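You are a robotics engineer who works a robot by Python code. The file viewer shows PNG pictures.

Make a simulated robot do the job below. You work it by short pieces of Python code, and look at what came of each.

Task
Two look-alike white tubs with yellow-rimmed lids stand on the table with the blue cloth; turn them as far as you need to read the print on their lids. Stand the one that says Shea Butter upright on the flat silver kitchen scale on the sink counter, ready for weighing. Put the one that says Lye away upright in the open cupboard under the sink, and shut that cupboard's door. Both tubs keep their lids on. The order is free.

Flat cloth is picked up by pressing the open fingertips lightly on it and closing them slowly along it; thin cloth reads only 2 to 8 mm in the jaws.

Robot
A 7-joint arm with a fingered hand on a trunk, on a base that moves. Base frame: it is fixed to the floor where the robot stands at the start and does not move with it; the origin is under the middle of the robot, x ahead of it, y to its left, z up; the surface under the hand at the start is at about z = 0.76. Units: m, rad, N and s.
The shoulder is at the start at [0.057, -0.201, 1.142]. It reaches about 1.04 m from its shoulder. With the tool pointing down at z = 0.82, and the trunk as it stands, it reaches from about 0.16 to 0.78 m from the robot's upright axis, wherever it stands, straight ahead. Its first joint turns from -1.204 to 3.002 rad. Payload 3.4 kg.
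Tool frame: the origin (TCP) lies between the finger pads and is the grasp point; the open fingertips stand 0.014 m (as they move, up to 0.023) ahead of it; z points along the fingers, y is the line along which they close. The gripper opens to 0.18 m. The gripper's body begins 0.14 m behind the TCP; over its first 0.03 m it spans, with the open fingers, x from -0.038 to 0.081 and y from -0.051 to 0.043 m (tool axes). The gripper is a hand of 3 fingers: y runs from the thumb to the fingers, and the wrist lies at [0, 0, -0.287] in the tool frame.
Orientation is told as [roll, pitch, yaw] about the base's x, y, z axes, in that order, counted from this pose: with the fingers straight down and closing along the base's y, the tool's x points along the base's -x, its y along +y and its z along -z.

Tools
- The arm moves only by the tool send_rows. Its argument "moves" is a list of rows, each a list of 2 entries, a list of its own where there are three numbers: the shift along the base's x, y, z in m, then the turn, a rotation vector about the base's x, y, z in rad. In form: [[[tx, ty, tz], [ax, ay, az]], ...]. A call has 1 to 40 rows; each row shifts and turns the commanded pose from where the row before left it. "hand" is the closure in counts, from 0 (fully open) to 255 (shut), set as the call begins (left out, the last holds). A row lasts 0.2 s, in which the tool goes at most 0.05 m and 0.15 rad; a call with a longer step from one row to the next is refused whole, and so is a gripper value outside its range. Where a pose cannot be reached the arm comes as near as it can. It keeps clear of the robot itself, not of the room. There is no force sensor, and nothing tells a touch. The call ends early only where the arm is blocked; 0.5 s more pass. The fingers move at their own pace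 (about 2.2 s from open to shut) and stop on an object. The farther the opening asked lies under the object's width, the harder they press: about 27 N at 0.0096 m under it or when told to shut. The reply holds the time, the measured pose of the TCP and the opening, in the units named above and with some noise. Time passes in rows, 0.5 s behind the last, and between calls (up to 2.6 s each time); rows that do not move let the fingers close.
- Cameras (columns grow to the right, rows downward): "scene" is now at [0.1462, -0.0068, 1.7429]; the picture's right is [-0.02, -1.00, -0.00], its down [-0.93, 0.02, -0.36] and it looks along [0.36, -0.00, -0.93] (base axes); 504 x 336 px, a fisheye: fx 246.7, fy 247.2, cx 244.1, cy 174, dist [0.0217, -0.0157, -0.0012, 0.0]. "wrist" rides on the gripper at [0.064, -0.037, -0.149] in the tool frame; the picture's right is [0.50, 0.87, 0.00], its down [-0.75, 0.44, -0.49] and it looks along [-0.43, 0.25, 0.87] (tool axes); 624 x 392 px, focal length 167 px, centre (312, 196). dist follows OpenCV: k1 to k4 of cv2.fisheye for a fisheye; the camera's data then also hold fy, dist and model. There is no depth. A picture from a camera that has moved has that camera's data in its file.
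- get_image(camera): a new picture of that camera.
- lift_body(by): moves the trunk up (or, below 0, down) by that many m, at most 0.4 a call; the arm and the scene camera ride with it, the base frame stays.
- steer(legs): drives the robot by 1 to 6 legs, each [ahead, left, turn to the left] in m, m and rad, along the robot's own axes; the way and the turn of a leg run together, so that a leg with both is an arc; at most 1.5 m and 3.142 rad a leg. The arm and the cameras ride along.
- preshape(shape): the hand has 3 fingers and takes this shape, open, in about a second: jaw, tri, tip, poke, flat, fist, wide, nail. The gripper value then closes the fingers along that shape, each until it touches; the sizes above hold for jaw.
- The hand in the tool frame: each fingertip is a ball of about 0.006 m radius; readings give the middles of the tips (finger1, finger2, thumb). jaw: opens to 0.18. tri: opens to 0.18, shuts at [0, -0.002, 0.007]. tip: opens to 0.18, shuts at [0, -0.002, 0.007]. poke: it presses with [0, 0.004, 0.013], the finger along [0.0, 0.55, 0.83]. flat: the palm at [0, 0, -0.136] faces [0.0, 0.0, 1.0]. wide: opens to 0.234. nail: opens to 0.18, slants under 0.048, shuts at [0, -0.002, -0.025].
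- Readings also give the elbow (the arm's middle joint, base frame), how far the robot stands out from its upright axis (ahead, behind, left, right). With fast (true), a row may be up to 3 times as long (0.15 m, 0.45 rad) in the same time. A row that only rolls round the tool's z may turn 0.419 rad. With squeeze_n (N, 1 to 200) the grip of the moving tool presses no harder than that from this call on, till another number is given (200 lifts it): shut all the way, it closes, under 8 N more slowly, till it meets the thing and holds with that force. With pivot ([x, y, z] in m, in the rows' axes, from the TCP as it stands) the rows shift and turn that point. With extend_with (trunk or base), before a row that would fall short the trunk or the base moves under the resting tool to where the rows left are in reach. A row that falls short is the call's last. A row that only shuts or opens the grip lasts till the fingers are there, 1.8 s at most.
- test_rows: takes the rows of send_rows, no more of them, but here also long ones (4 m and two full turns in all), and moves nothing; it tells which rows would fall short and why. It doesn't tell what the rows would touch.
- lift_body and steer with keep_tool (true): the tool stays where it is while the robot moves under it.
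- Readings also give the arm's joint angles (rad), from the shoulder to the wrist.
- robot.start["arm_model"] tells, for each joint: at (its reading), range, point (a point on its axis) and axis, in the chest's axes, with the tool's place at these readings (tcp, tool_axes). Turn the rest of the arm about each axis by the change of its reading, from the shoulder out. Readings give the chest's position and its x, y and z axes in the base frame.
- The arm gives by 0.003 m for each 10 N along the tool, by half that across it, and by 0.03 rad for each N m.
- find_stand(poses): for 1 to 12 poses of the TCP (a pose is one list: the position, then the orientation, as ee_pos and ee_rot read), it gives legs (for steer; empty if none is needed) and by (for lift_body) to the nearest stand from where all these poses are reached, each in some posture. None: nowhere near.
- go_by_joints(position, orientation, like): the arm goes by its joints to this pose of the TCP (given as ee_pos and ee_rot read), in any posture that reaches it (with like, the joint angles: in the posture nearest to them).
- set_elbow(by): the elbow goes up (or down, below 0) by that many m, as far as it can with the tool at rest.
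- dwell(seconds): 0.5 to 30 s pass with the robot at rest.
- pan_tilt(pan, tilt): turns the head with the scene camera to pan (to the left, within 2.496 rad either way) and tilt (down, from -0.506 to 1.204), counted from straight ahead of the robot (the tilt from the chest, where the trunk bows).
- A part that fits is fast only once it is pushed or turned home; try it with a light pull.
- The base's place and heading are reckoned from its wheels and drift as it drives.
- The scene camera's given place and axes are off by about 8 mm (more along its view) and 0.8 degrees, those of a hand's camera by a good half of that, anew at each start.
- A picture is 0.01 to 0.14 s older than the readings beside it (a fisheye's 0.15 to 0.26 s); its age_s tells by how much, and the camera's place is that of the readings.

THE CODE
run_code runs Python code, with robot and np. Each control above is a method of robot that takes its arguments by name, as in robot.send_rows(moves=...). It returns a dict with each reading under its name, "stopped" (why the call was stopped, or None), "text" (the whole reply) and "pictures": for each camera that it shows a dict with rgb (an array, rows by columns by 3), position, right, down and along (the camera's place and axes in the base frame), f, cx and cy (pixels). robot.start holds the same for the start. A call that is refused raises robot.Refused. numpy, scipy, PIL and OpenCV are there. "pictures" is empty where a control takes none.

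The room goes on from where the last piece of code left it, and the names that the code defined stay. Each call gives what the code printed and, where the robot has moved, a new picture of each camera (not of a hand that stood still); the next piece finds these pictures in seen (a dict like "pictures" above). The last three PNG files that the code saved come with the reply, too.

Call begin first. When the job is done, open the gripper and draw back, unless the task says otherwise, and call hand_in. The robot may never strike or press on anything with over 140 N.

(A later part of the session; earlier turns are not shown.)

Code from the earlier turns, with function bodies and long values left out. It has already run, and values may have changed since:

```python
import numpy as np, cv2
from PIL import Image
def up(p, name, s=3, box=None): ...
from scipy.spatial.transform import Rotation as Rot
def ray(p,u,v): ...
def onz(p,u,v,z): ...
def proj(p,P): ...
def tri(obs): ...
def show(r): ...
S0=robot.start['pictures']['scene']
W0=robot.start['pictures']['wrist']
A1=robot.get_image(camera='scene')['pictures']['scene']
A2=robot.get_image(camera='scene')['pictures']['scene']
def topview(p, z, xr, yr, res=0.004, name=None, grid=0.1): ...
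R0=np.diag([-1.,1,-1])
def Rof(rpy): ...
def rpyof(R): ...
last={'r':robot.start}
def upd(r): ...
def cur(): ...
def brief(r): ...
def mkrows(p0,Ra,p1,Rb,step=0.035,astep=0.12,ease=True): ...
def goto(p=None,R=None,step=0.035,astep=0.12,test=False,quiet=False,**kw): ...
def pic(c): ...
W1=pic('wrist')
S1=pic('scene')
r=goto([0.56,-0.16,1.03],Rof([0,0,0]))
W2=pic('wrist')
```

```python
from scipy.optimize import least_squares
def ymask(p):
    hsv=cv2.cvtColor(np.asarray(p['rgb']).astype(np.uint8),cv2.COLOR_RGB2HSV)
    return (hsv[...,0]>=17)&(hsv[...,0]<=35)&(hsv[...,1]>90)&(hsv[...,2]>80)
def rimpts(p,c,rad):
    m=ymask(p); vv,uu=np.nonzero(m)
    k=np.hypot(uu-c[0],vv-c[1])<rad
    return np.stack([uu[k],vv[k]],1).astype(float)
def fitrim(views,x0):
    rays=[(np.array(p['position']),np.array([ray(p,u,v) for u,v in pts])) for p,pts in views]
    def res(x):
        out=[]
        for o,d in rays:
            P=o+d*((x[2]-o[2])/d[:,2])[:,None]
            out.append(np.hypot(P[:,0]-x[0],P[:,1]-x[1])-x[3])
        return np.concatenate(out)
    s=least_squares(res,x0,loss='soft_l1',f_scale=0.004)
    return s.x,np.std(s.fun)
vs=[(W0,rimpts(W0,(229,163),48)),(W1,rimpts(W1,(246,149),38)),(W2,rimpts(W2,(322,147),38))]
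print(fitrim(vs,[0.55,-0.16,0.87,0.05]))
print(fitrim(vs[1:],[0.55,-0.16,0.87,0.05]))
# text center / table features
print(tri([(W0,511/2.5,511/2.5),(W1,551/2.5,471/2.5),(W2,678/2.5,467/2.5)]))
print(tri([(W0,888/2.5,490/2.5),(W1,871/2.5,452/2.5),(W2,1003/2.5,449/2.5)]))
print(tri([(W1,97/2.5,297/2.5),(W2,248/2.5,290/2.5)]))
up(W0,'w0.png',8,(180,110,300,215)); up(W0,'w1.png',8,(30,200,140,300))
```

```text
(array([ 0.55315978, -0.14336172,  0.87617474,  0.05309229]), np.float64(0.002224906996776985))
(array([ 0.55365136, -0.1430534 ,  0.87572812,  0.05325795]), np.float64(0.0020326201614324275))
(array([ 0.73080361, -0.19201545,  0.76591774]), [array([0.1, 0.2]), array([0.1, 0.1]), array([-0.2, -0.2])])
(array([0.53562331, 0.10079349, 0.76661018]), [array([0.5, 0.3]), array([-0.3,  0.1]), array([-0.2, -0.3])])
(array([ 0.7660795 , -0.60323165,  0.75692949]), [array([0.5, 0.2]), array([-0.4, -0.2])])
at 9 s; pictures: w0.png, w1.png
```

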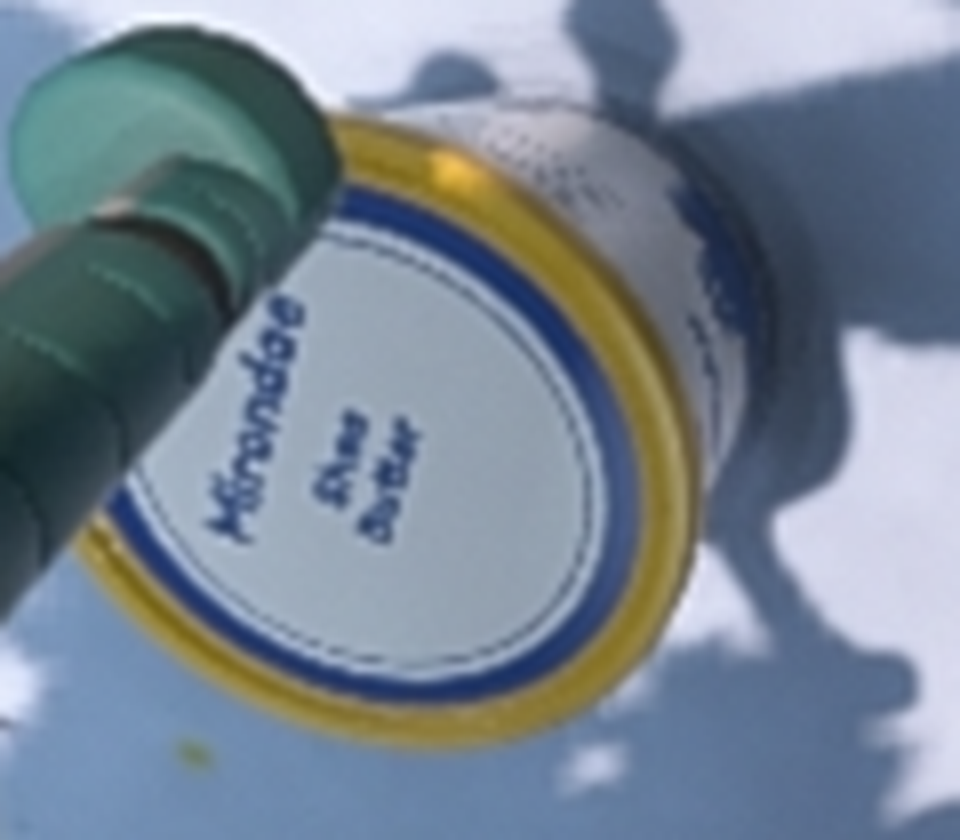

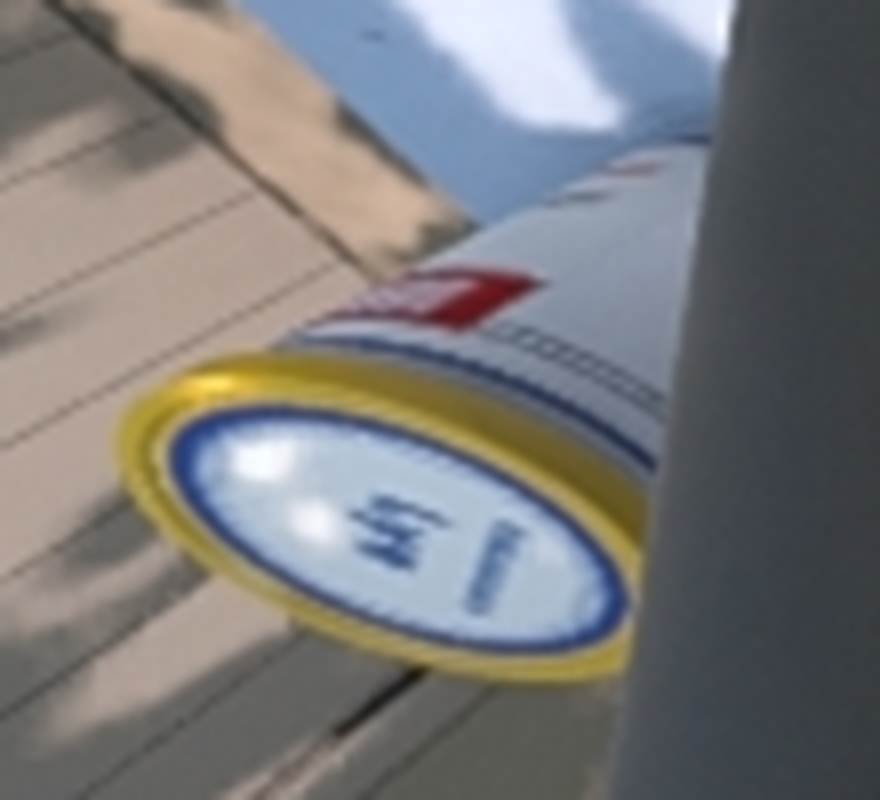

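```python
Z=[[0,0,0],[0,0,0]]
def grip(h,n=1,**kw):
    r=upd(robot.send_rows(moves=[Z]*n,hand=h,**kw)); print('grip',r['gripper_width'],r['fingertips'],r['stopped']); return r
def overlay(p,curves,name,s=4,box=None):
    im=np.asarray(p['rgb']).astype(np.uint8)
    if box is None: box=(0,0,im.shape[1],im.shape[0])
    im=cv2.resize(im[box[1]:box[3],box[0]:box[2]],None,fx=s,fy=s,interpolation=cv2.INTER_CUBIC)
    for P in curves:
        uv=(proj(p,P)-[box[0],box[1]]+0.5)*s-0.5
        for a in uv:
            if np.all(np.abs(a)<1e4): cv2.circle(im,(int(round(a[0])),int(round(a[1]))),1,(255,0,0),-1)
    Image.fromarray(im).save(name)
def circ(c,r,n=60):
    a=np.linspace(0,2*np.pi,n,endpoint=False); return np.stack([c[0]+r*np.cos(a),c[1]+r*np.sin(a),np.full(n,c[2])],1)
overlay(W0,[circ((0.553,-0.143,0.876),0.057),circ((0.553,-0.143,0.765),0.05)],'o1.png',8,(180,110,300,215))
r=goto([0.553,-0.143,0.98],Rof([0,0,0]))
r=grip(100,4)
W3=pic('wrist'); S3=pic('scene')
up(W3,'w1.png',2.5); up(S3,'s1.png',8,(190,70,310,210))
```

```text
t 10.5 pos [0.5515, -0.1418, 0.9805] rot [0.0, 0.001, 0.0] w 0.1798 stopped None
   q [1.861, 0.724, -1.506, 1.611, -1.435, 1.745, 2.471] elbow [0.3593, -0.4318, 1.2047] base [0.0017, -0.0023, 0.001] trunk [-0.25, 0.292] out [0.657, 0.257, 0.239, 0.512]
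grip 0.1104 [[0.053, 0.0302, 0.0075], [-0.053, 0.03, 0.0082], [-0.0002, -0.0608, 0.0084]] None
at 13 s; pictures: scene, wrist, o1.png, w1.png, s1.png
```

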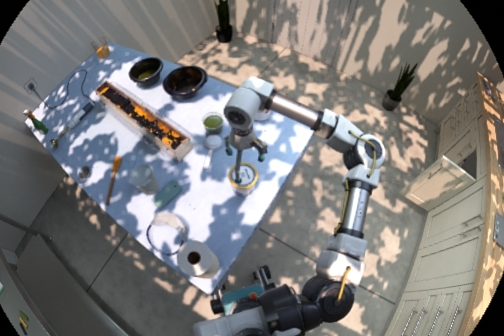

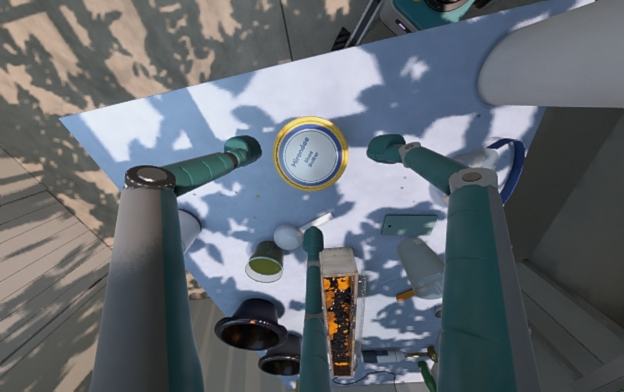

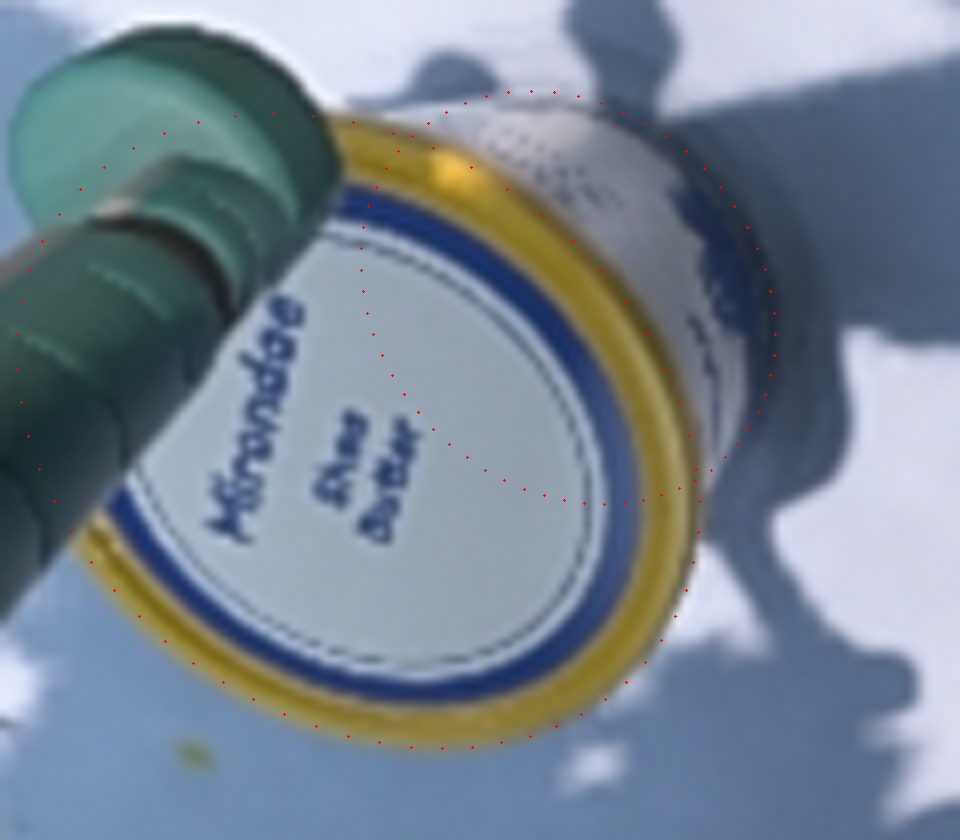

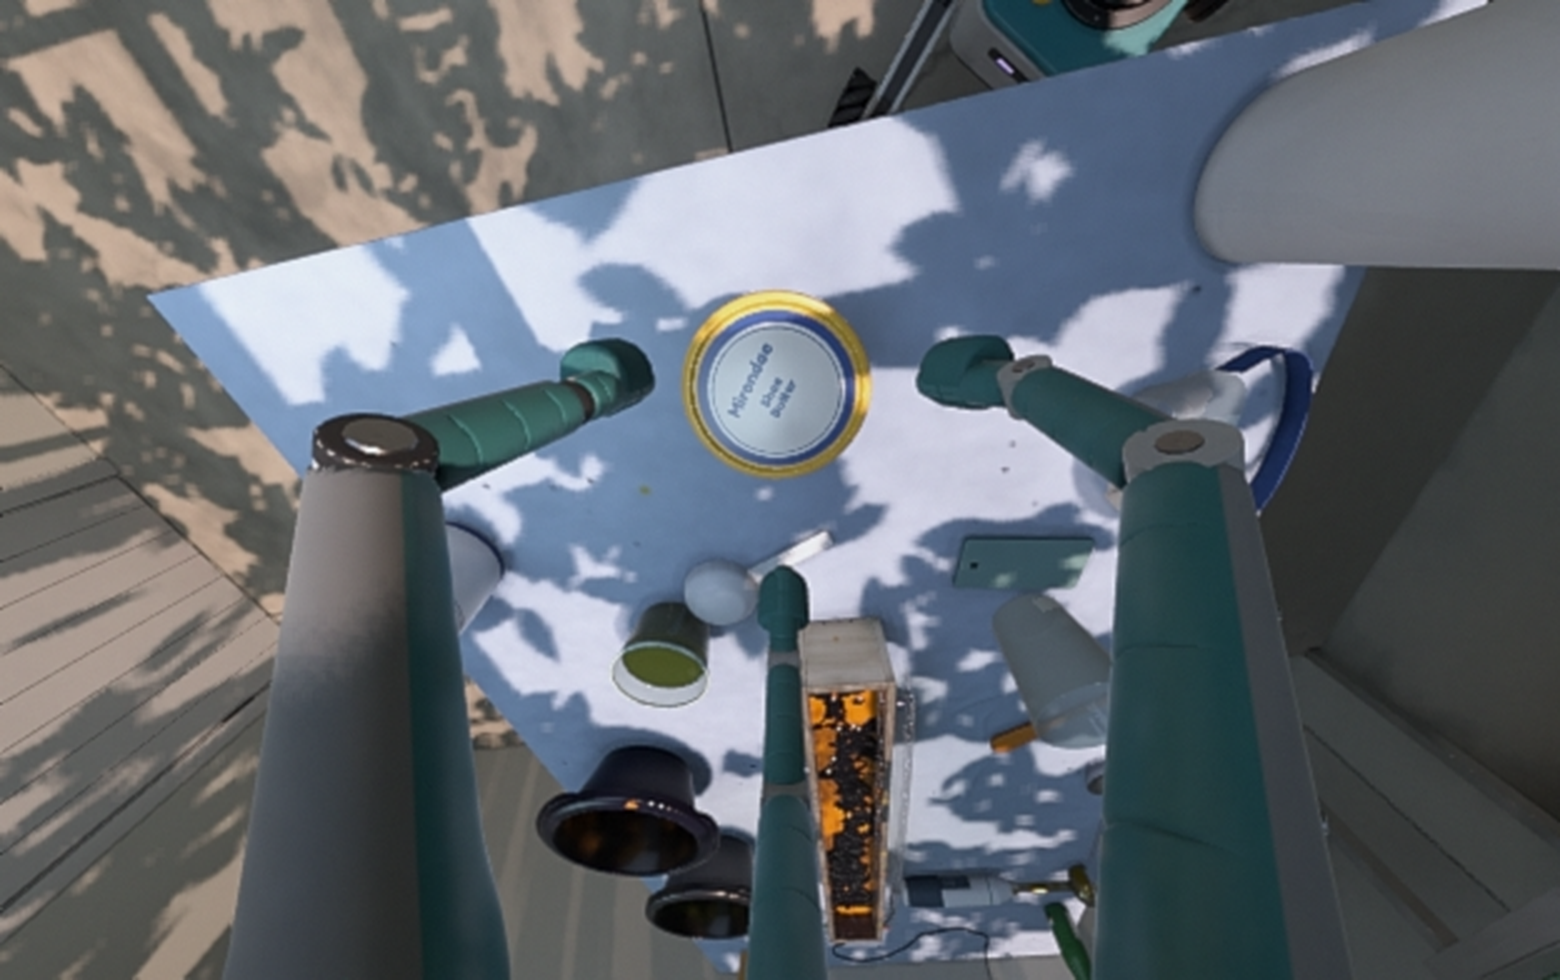

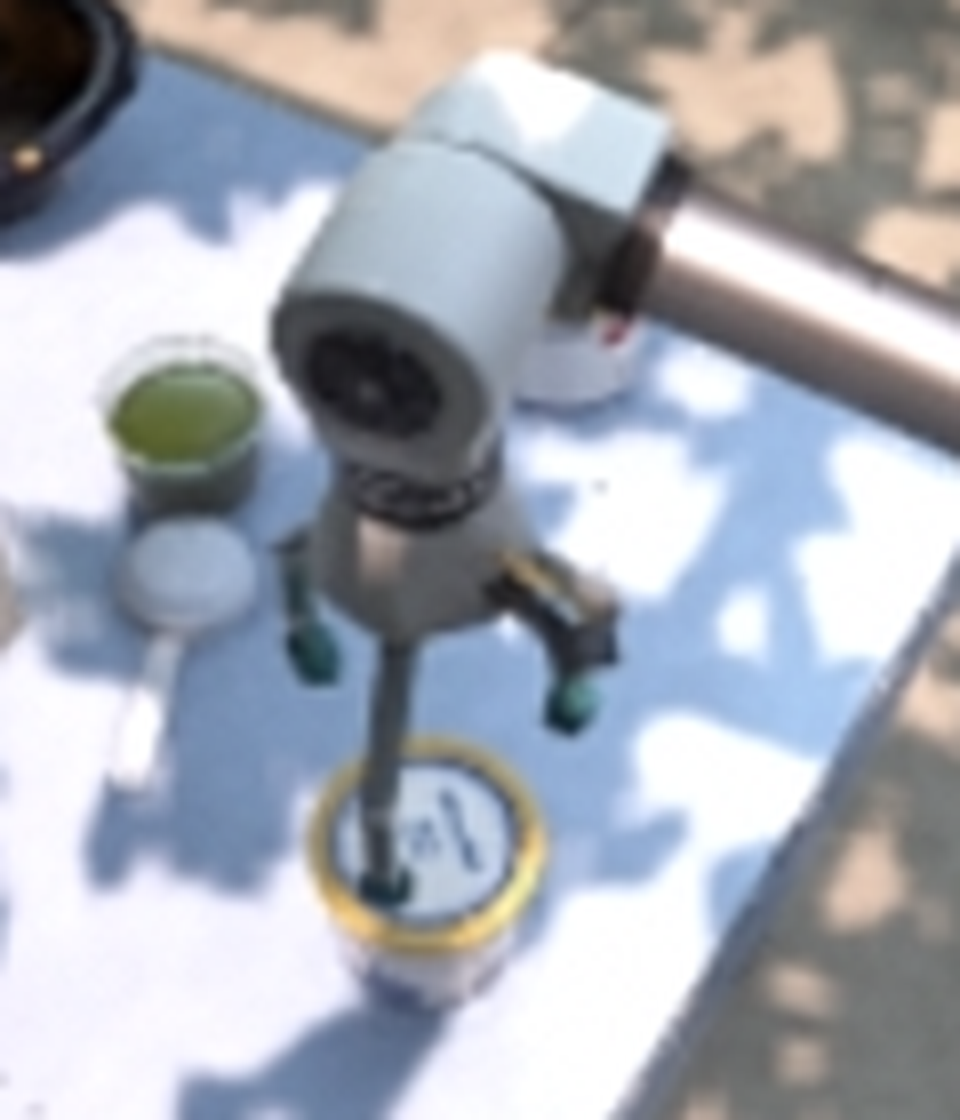

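```python
print(tri([(W0,712/2.5,560/2.5),(W1,723/2.5,515/2.5),(W2,841/2.5,512/2.5),(W3,828/2.5,538/2.5)]))
print(tri([(W0,608/2.5,615/2.5),(W1,631/2.5,565/2.5),(W2,744/2.5,563/2.5),(W3,720/2.5,593/2.5)]))
vs.append((W3,rimpts(W3,(310,153),44)))
print(fitrim(vs,[0.55,-0.16,0.87,0.05]))
r=grip(20,3)
r=goto([0.553,-0.143,0.89],Rof([0,0,0]),step=0.025)
W4=pic('wrist')
print(fitrim(vs+[(W4,rimpts(W4,(310,170),70))],[0.55,-0.16,0.87,0.05]))
up(W4,'w1.png',2.5)
```

```text
(array([ 0.69030536, -0.00208541,  0.76389682]), [array([0.7, 0.2]), array([-0.4,  0.1]), array([ 0.1, -0.2]), array([-0.3, -0.1])])
(array([ 0.81022145, -0.06900524,  0.77087551]), [array([0.3, 0.5]), array([-0. ,  0.3]), array([-0.4, -0.3]), array([ 0.2, -0.4])])
(array([ 0.55315995, -0.14334831,  0.87629203,  0.05309176]), np.float64(0.002144031020172867))
grip 0.1655 [[0.077, 0.0452, 0.0068], [-0.0769, 0.0445, 0.0068], [0.0, -0.0895, 0.0074]] None
t 15.4 pos [0.5538, -0.1419, 0.8875] rot [-0.004, -0.002, 0.0] w 0.1655 stopped None
   q [1.752, 0.75, -1.553, 1.667, -1.532, 1.625, 2.489] elbow [0.3587, -0.4404, 1.1584] base [0.0017, -0.0023, 0.001] trunk [-0.25, 0.292] out [0.655, 0.257, 0.239, 0.517]
(array([ 0.55386835, -0.14382784,  0.8754994 ,  0.05330001]), np.float64(0.0022616024096060584))
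at 15 s; pictures: scene, wrist, w1.png
```

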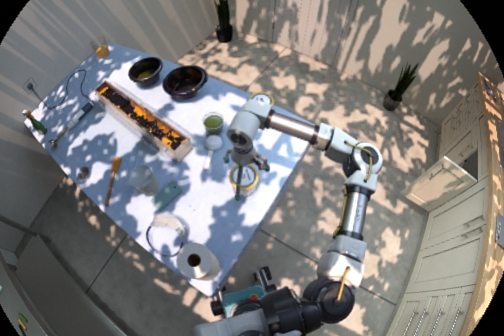

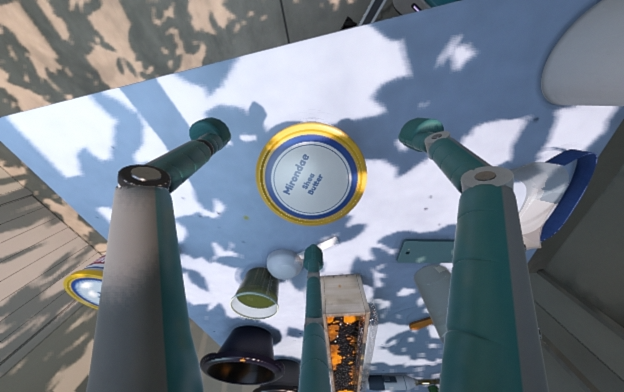

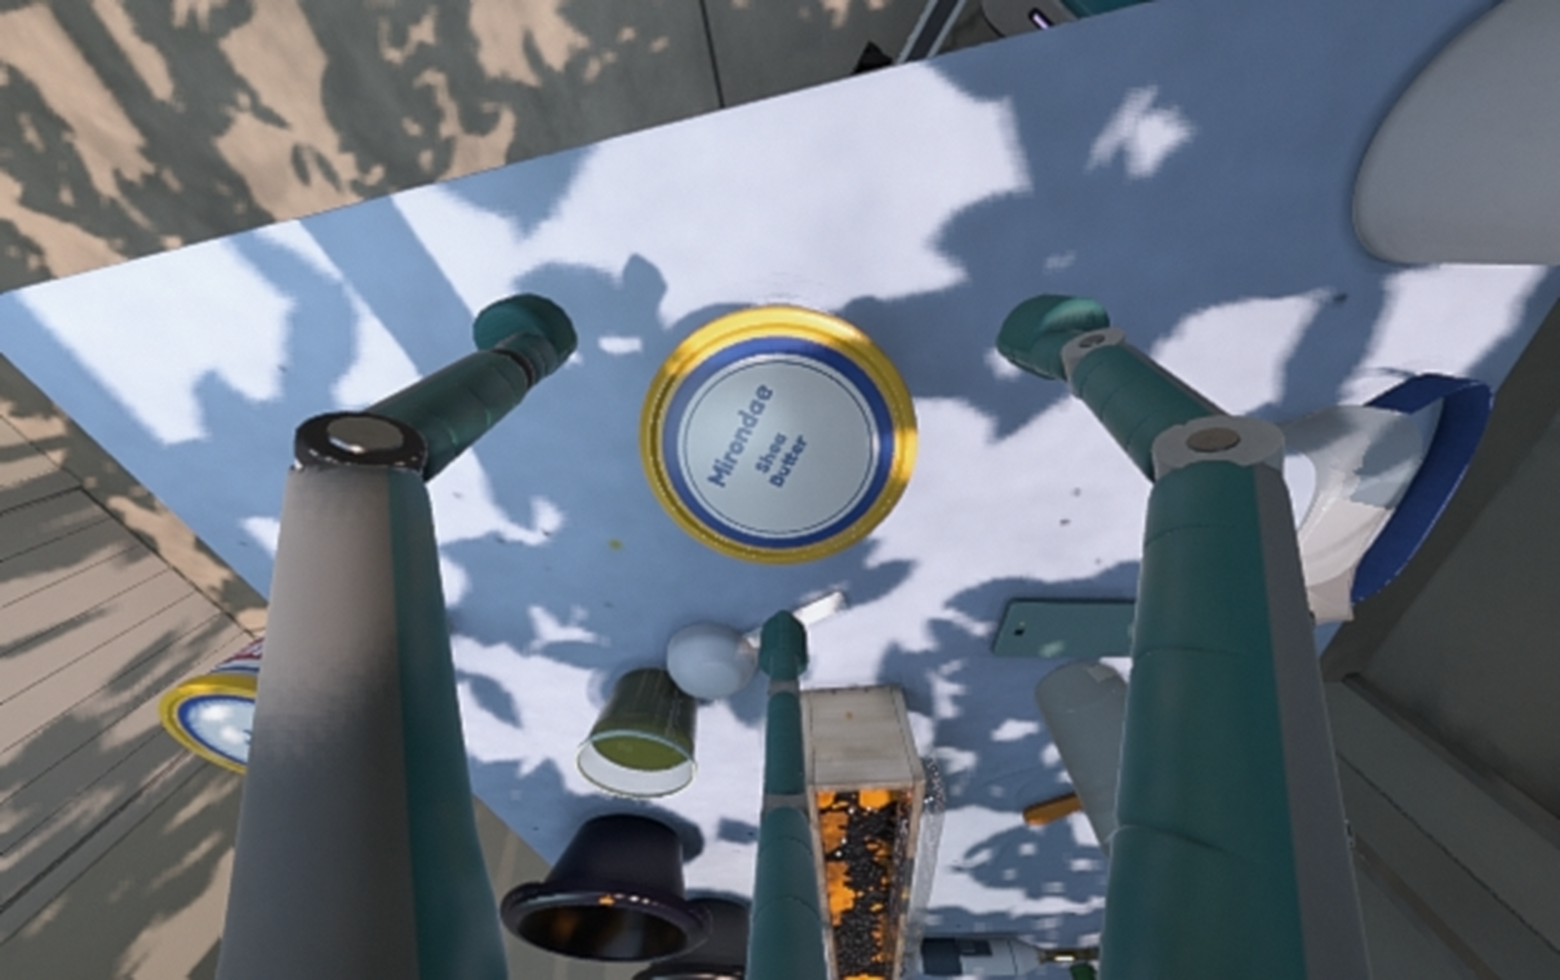

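```python
r=goto([0.5545,-0.144,0.835],Rof([0,0,0]),step=0.02)
r=grip(255,8,squeeze_n=25)
brief(r)
W5=pic('wrist'); up(W5,'w1.png',2.5)
```

```text
t 16.6 pos [0.5521, -0.1436, 0.837] rot [-0.004, -0.002, 0.0] w 0.1655 stopped None
   q [1.677, 0.756, -1.58, 1.674, -1.593, 1.552, 2.487] elbow [0.3558, -0.4433, 1.1336] base [0.0017, -0.0023, 0.001] trunk [-0.25, 0.292] out [0.653, 0.257, 0.239, 0.518]
grip 0.0945 [[0.0429, 0.026, 0.0076], [-0.0525, 0.0306, 0.0074], [-0.0002, -0.0511, 0.0054]] None
t 21.8 pos [0.5523, -0.1435, 0.8366] rot [-0.002, 0.0, 0.002] w 0.0945 stopped None
   q [1.677, 0.756, -1.58, 1.672, -1.593, 1.55, 2.485] elbow [0.3558, -0.4433, 1.1336] base [0.0017, -0.0023, 0.001] trunk [-0.25, 0.292] out [0.654, 0.257, 0.239, 0.519]
at 22 s; pictures: scene, wrist, w1.png
```

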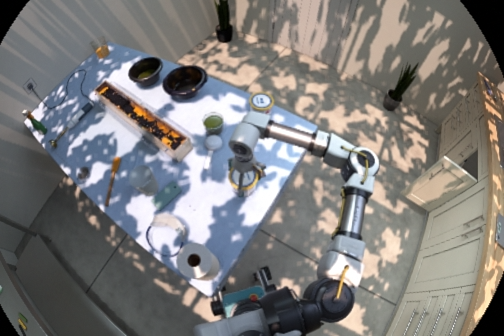

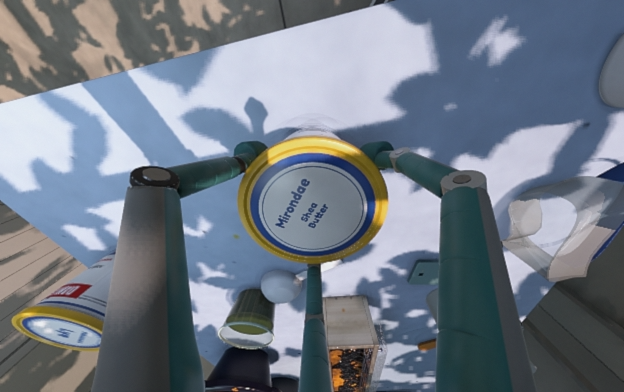

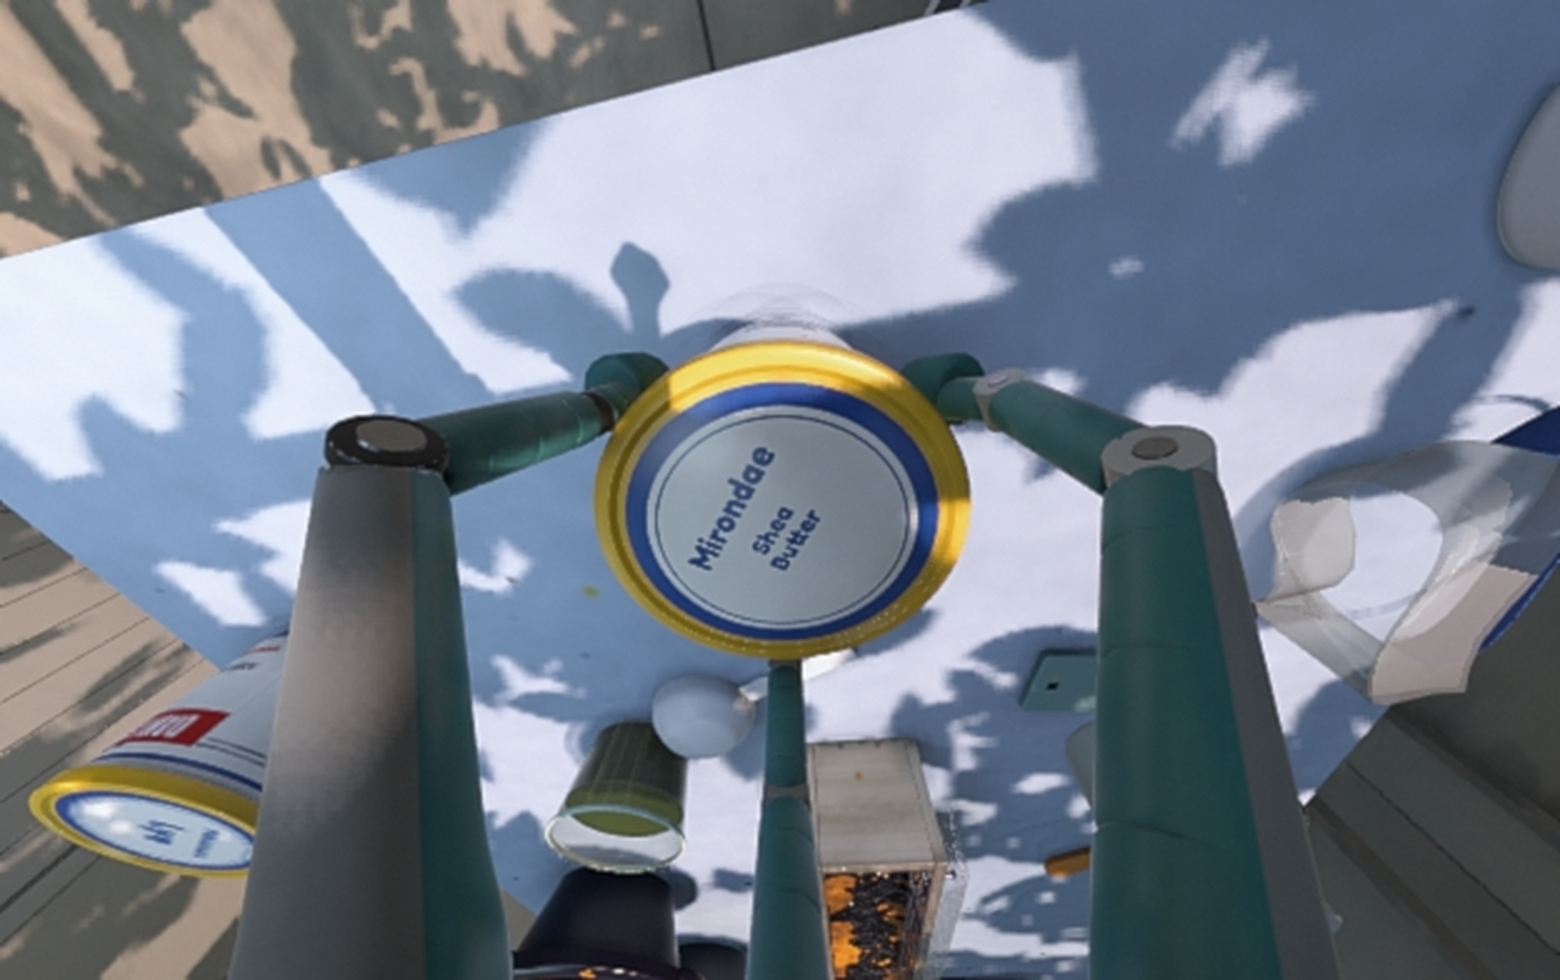

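```python
GZ_shea=last['r']['ee_pos'][2]-0.765
r=goto([0.5523,-0.1435,0.87],step=0.012)
print(r['fingertips'])
W6=pic('wrist')
r=goto([0.5523,-0.1435,1.06],step=0.025)
print(r['fingertips'])
W7=pic('wrist'); up(W7,'w1.png',2.5)
r=upd(robot.pan_tilt(pan=-0.3,tilt=0.9))
S4=pic('scene'); up(S4,'s1.png',3)
```

```text
t 23.1 pos [0.5531, -0.1448, 0.8709] rot [-0.004, 0.0, 0.002] w 0.0945 stopped None
   q [1.721, 0.756, -1.552, 1.67, -1.555, 1.607, 2.485] elbow [0.3574, -0.4415, 1.1498] base [0.0017, -0.0023, 0.001] trunk [-0.25, 0.292] out [0.655, 0.257, 0.239, 0.519]
[[0.0429, 0.026, 0.0076], [-0.0525, 0.0306, 0.0074], [-0.0002, -0.0511, 0.0054]]
t 26.0 pos [0.5526, -0.1427, 1.0593] rot [-0.004, 0.0, 0.002] w 0.0946 stopped None
   q [2.077, 0.688, -1.56, 1.518, -1.297, 1.831, 2.436] elbow [0.3557, -0.4219, 1.2499] base [0.0017, -0.0023, 0.001] trunk [-0.25, 0.292] out [0.658, 0.257, 0.239, 0.499]
[[0.0429, 0.026, 0.0076], [-0.0525, 0.0306, 0.0074], [-0.0002, -0.0511, 0.0054]]
at 27 s; pictures: scene, wrist, w1.png, s1.png
```

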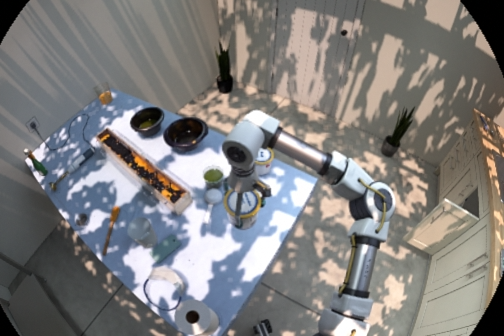

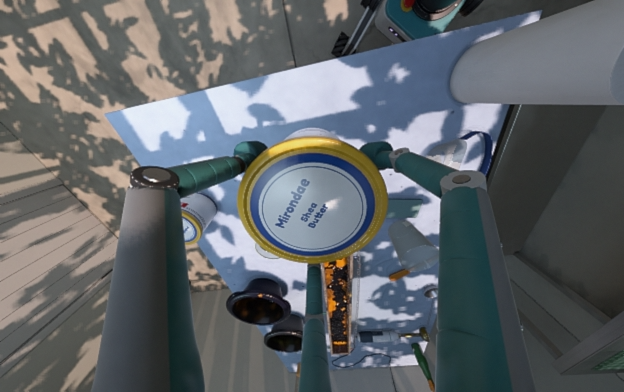

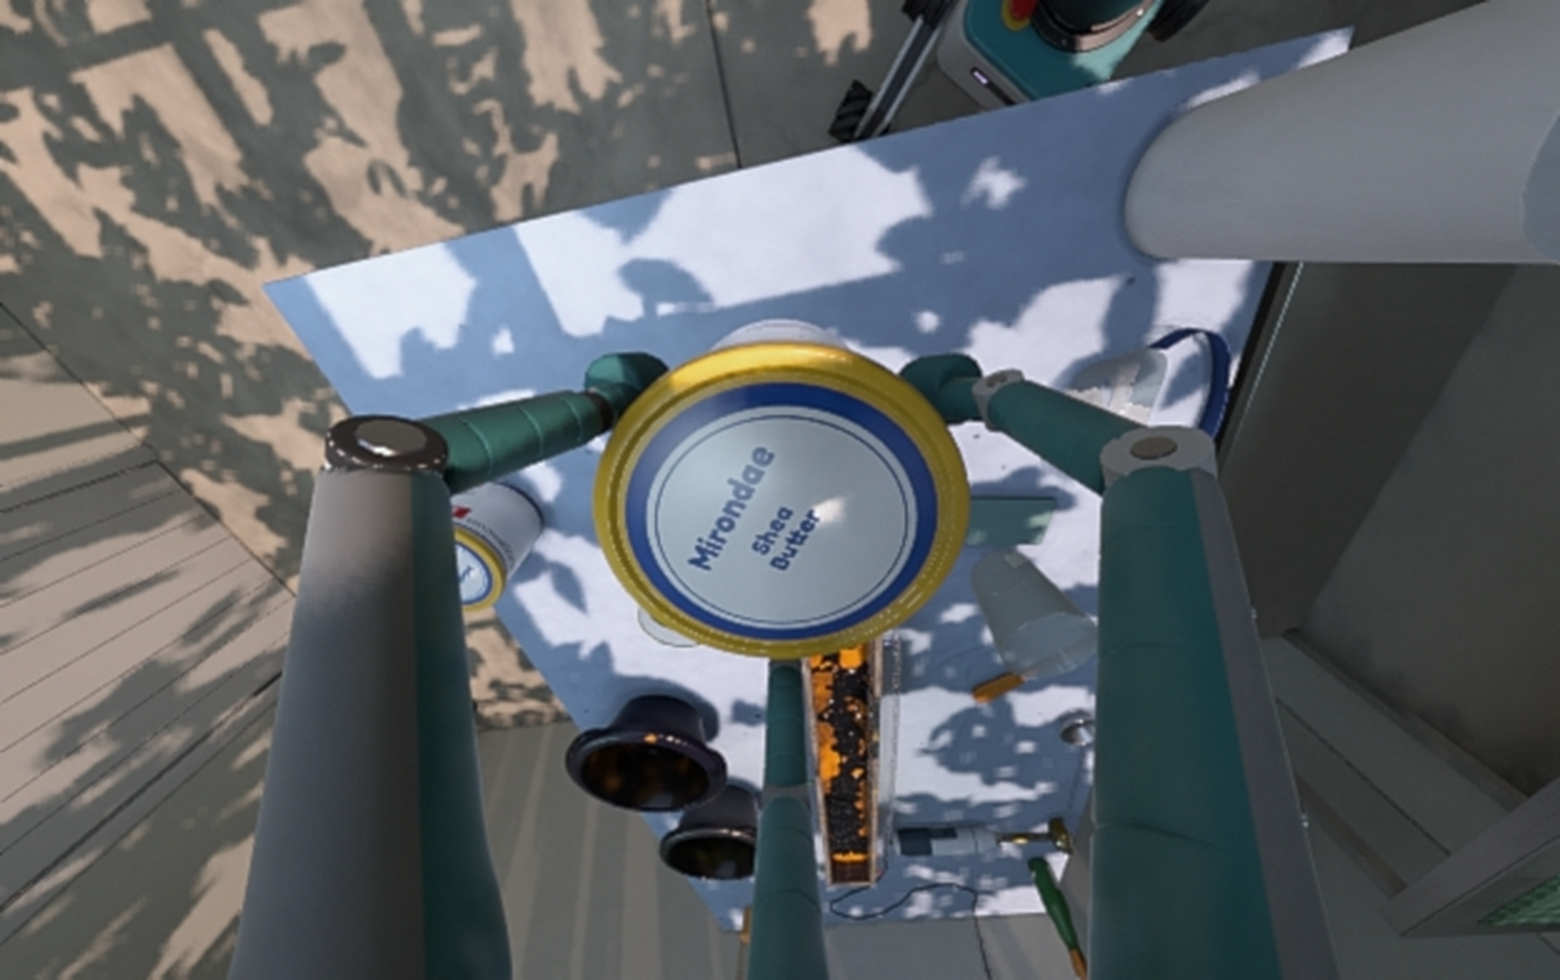

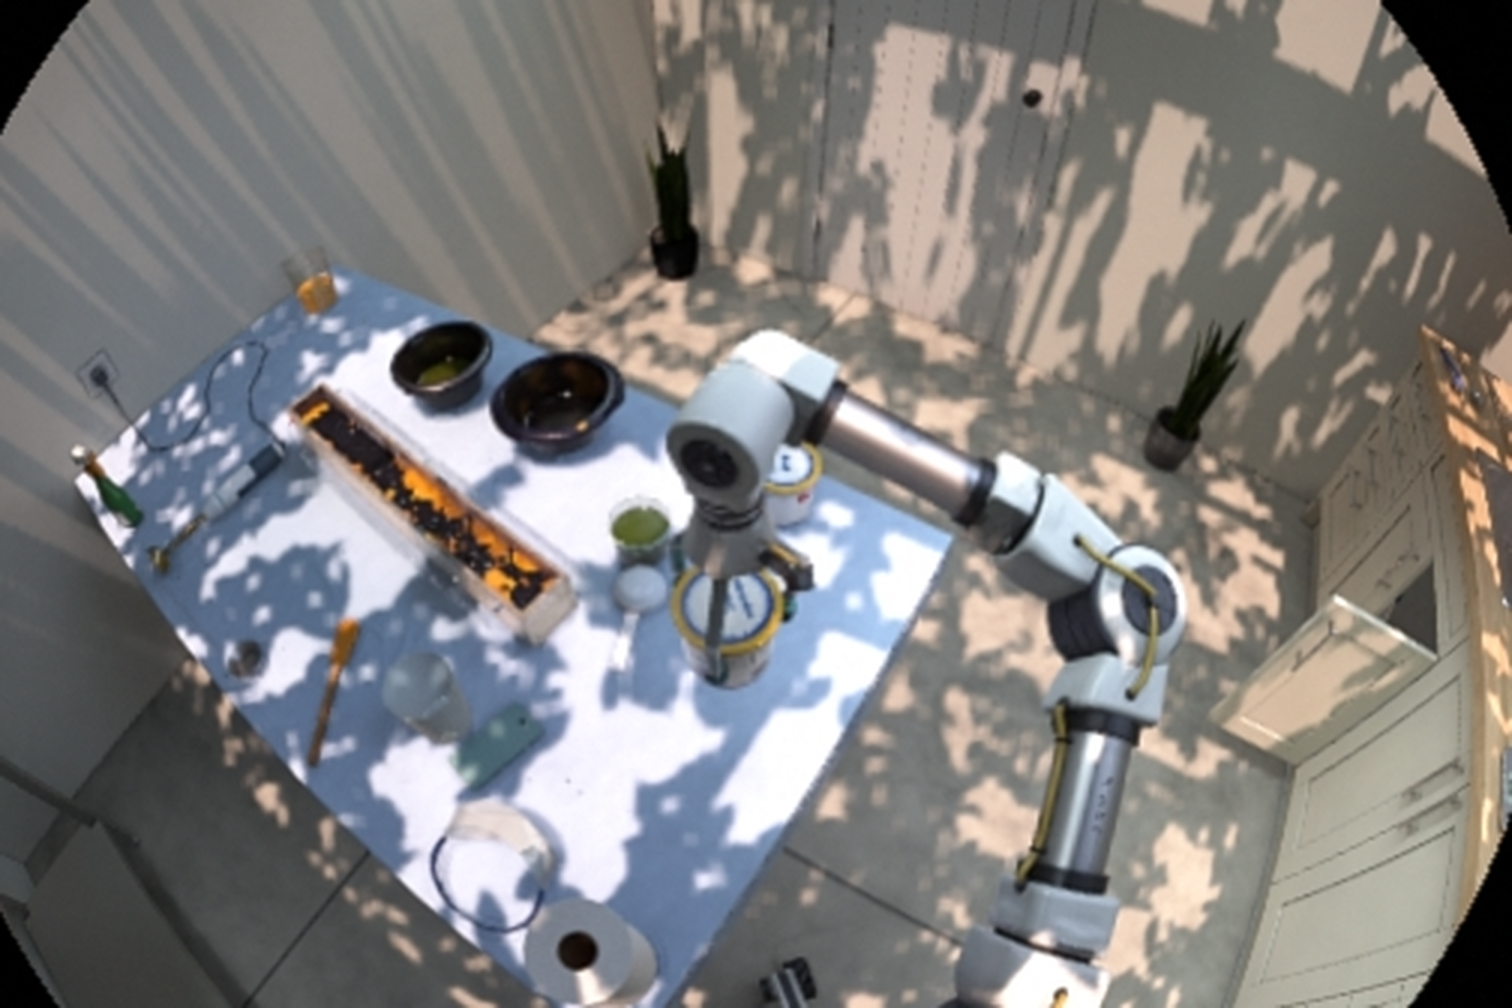

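```python
r=upd(robot.steer(legs=[[-0.17,-0.17,0],[0,0,-0.86]])); brief(r); print(r['text'])
r=upd(robot.pan_tilt(pan=-0.6,tilt=0.9))
B1=pic('scene'); up(B1,'s1.png',3)
r=upd(robot.pan_tilt(pan=0.3,tilt=1.2))
B2=pic('scene'); up(B2,'s2.png',3)
```

```text
t 32.0 pos [0.061, -0.6919, 1.0576] rot [0.003, 0.0, -0.879] w 0.0942 stopped None
   q [2.075, 0.691, -1.56, 1.518, -1.297, 1.829, 2.435] elbow [-0.2767, -0.7112, 1.2478] base [-0.1774, -0.1685, -0.883] trunk [-0.243, 0.3] out [0.659, 0.276, 0.263, 0.505]
t: 32.0
ee_pos: [0.061, -0.6919, 1.0576]
ee_rot: [0.003, 0.0, -0.879]
gripper_width: 0.0942
shape: jaw
fingertips: [[0.0417, 0.026, 0.0065], [-0.0525, 0.0306, 0.0074], [-0.0002, -0.0511, 0.0054]]
joint angles: [2.075, 0.691, -1.56, 1.518, -1.297, 1.829, 2.435]
elbow: [-0.2767, -0.7112, 1.2478]
trunk travel left (down, up): [-0.243, 0.3]
robot x, y, heading: [-0.1774, -0.1685, -0.883]
stands out: [0.659, 0.276, 0.263, 0.505]
chest position: [-0.1551, -0.2091, 1.1367]
chest axes: [[0.6308, -0.7638, -0.1367], [0.7718, 0.6358, 0.0085], [0.0804, -0.1109, 0.9906]]
head pan, tilt: [-0.302, 0.902]
at 35 s; pictures: scene, wrist, s1.png, s2.png
```

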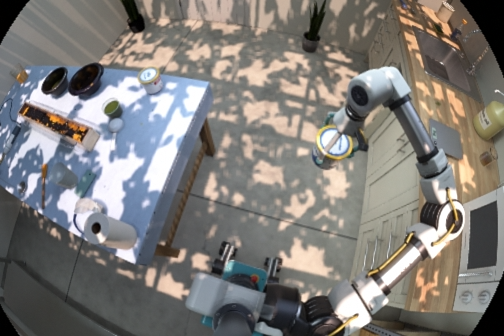

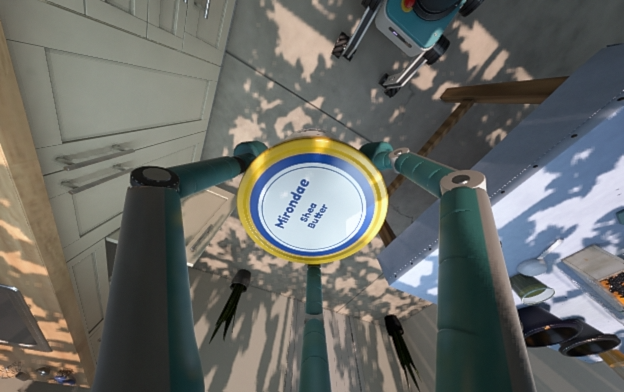

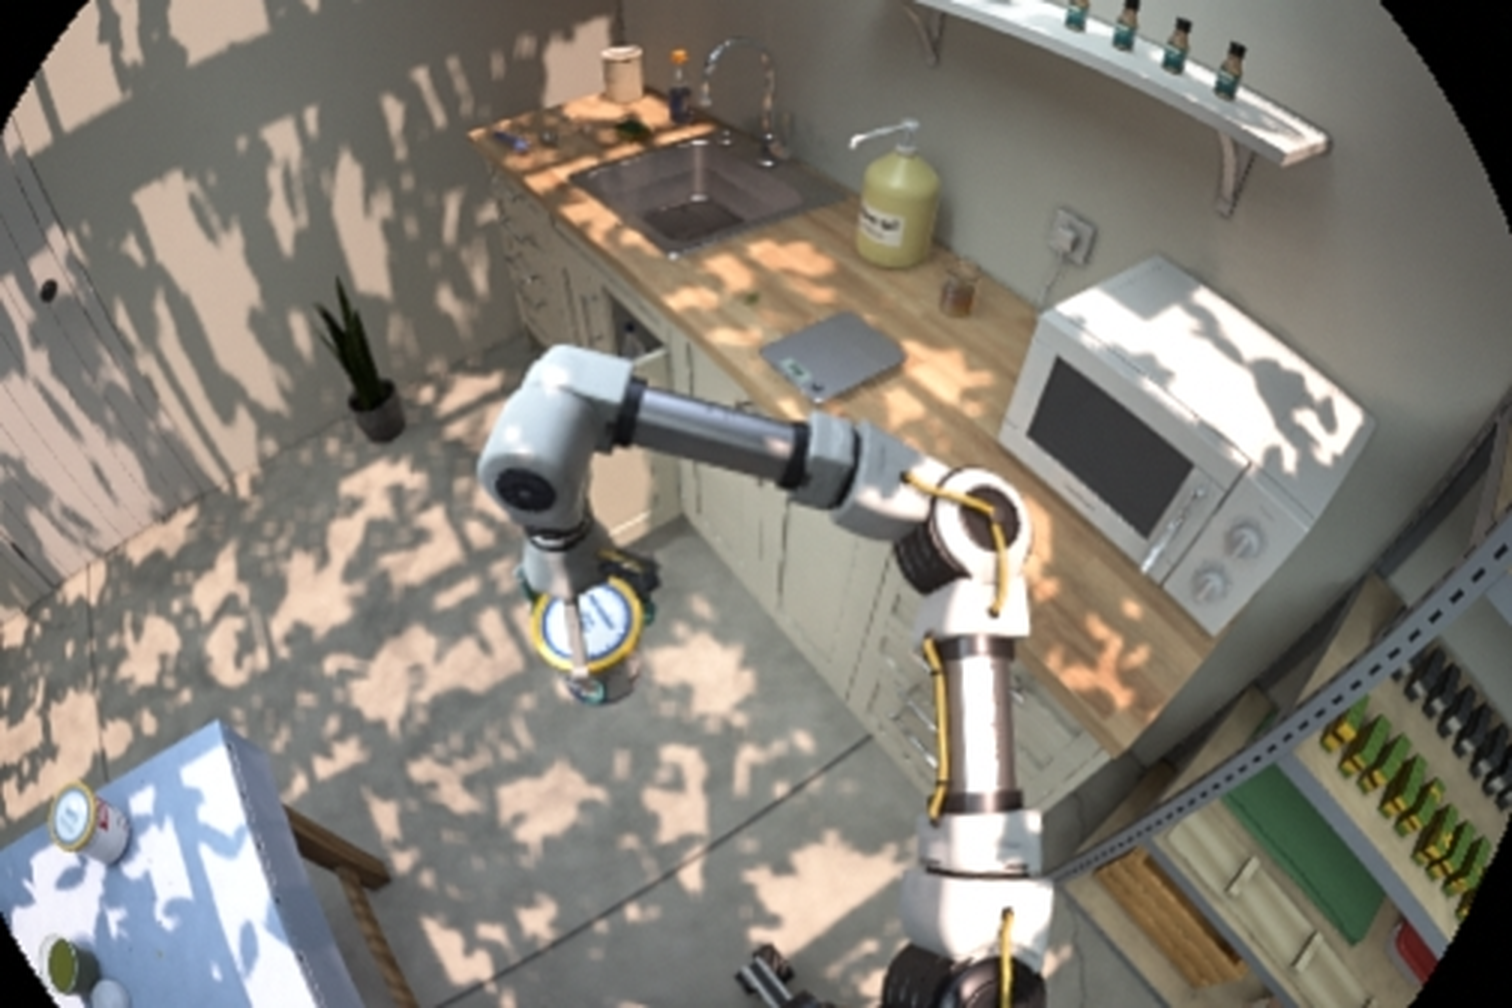

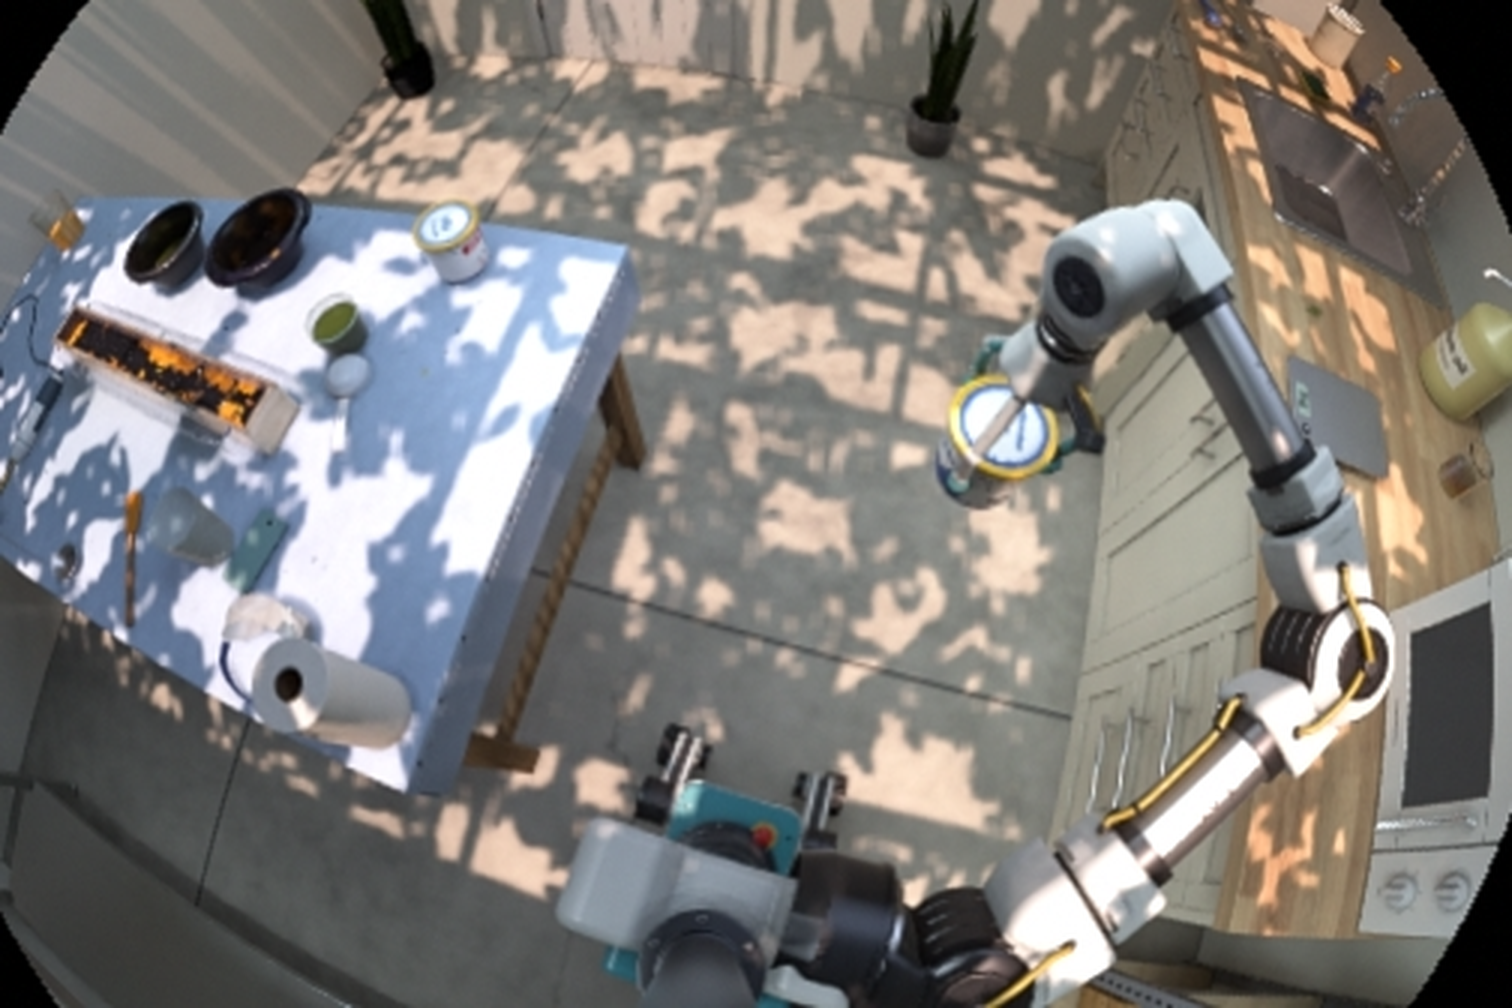

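```python
def T3(*obs,s=3):
    X,e=tri([(p,(u+0.5)/s-0.5,(v+0.5)/s-0.5) for p,u,v in obs]); print(np.round(X,3),[x.tolist() for x in e]); return X
FL=T3((A1,990,473),(A2,400,493),(B1,758,353),(B2,1288,355))
FR=T3((A1,1040,520),(A2,460,507),(B1,820,400))
BR=T3((A1,1110,492),(A2,510,447),(B1,907,357),(B2,1388,480))
BL=T3((A1,1055,448),(A2,450,435),(B1,843,312),(B2,1380,398))
print('counter corner'); T3((A1,1283,833),(A2,828,600),(B1,1118,752))
T3((A1,693,248),(A2,58,442),(B1,467,133))
print('door'); T3((A1,765,498),(A2,235,640),(S4,1337,597))
print(onz(A1,765/3,660/3,0.05),onz(A1,863/3,628/3,0.05))
```

```text
[-0.07  -1.294  0.978] [[0.2, -0.8], [-0.9, 0.2], [0.2, 0.1], [-0.3, 1.4]]
[-0.176 -1.241  0.927] [[-0.5, -0.8], [0.7, 0.2], [0.0, 0.3]]
[-0.331 -1.354  0.944] [[-0.5, -0.6], [0.2, -0.3], [0.4, 0.2], [-0.6, 0.4]]
[-0.224 -1.458  0.959] [[0.9, -0.5], [-1.0, 0.3], [1.5, -0.2], [-1.6, -0.1]]
counter corner
[-0.588 -0.653  0.906] [[0.6, -3.8], [0.7, 2.7], [0.8, 1.1]]
[ 0.883 -2.397  0.94 ] [[0.9, 0.3], [-1.3, 0.2], [0.5, 0.2]]
door
[ 0.395 -1.44   0.696] [[1.4, 0.1], [-0.6, 0.2], [-0.6, -0.5]]
[ 0.38989207 -1.47656343  0.05      ] [ 0.12227242 -1.68110063  0.05      ]
at 35 s; pictures: none, as the robot has not moved
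```

```python
def base():
    return np.array(last['r']['robot x, y, heading'],float)
def wrap(a): return (a+np.pi)%(2*np.pi)-np.pi
def drive(x,y,h=None,turnfirst=False,**kw):
    b=base(); 
    if h is None: h=b[2]
    dh=wrap(h-b[2]); hh=b[2]+dh if turnfirst else b[2]
    d=np.array([x,y])-b[:2]; c,s=np.cos(hh),np.sin(hh)
    mv=[c*d[0]+s*d[1],-s*d[0]+c*d[1],0.0]
    legs=[]
    if np.hypot(mv[0],mv[1])>0.004: legs.append([float(v) for v in mv])
    if abs(dh)>0.004:
        legs.insert(0 if turnfirst else len(legs),[0,0,float(dh)])
    r=upd(robot.steer(legs=legs,**kw)); brief(r); return r
r=upd(robot.lift_body(by=0.08)); brief(r)
r=drive(0.22,-0.95)
r=drive(*base()[:2],-2.43)
print(r['fingertips'])
r=upd(robot.pan_tilt(pan=0.3,tilt=1.0))
C1=pic('scene'); up(C1,'s1.png',3)
CW1=pic('wrist'); up(CW1,'w1.png',2.5)
```

```text
t 36.5 pos [0.0652, -0.6898, 1.1377] rot [0.001, -0.004, -0.882] w 0.0941 stopped None
   q [1.874, 0.646, -1.381, 1.431, -1.419, 1.929, 2.402] elbow [-0.2682, -0.7003, 1.2996] base [-0.1774, -0.1685, -0.883] trunk [-0.323, 0.22] out [0.659, 0.275, 0.263, 0.492]
t 41.2 pos [0.4769, -1.4808, 1.1392] rot [-0.001, -0.003, -0.878] w 0.0941 stopped None
   q [1.876, 0.644, -1.381, 1.431, -1.417, 1.93, 2.402] elbow [0.145, -1.4932, 1.301] base [0.2298, -0.9631, -0.88] trunk [-0.32, 0.222] out [0.658, 0.284, 0.264, 0.491]
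t 45.6 pos [-0.2957, -1.185, 1.1372] rot [0.001, -0.001, -2.49] w 0.0942 stopped None
   q [1.874, 0.644, -1.381, 1.429, -1.417, 1.929, 2.402] elbow [-0.2935, -0.8539, 1.2986] base [0.2342, -0.959, -2.492] trunk [-0.32, 0.222] out [0.66, 0.283, 0.255, 0.491]
[[0.0412, 0.0254, 0.0069], [-0.0543, 0.0294, 0.0072], [-0.0001, -0.0528, 0.0072]]
at 47 s; pictures: scene, wrist, s1.png, w1.png
```

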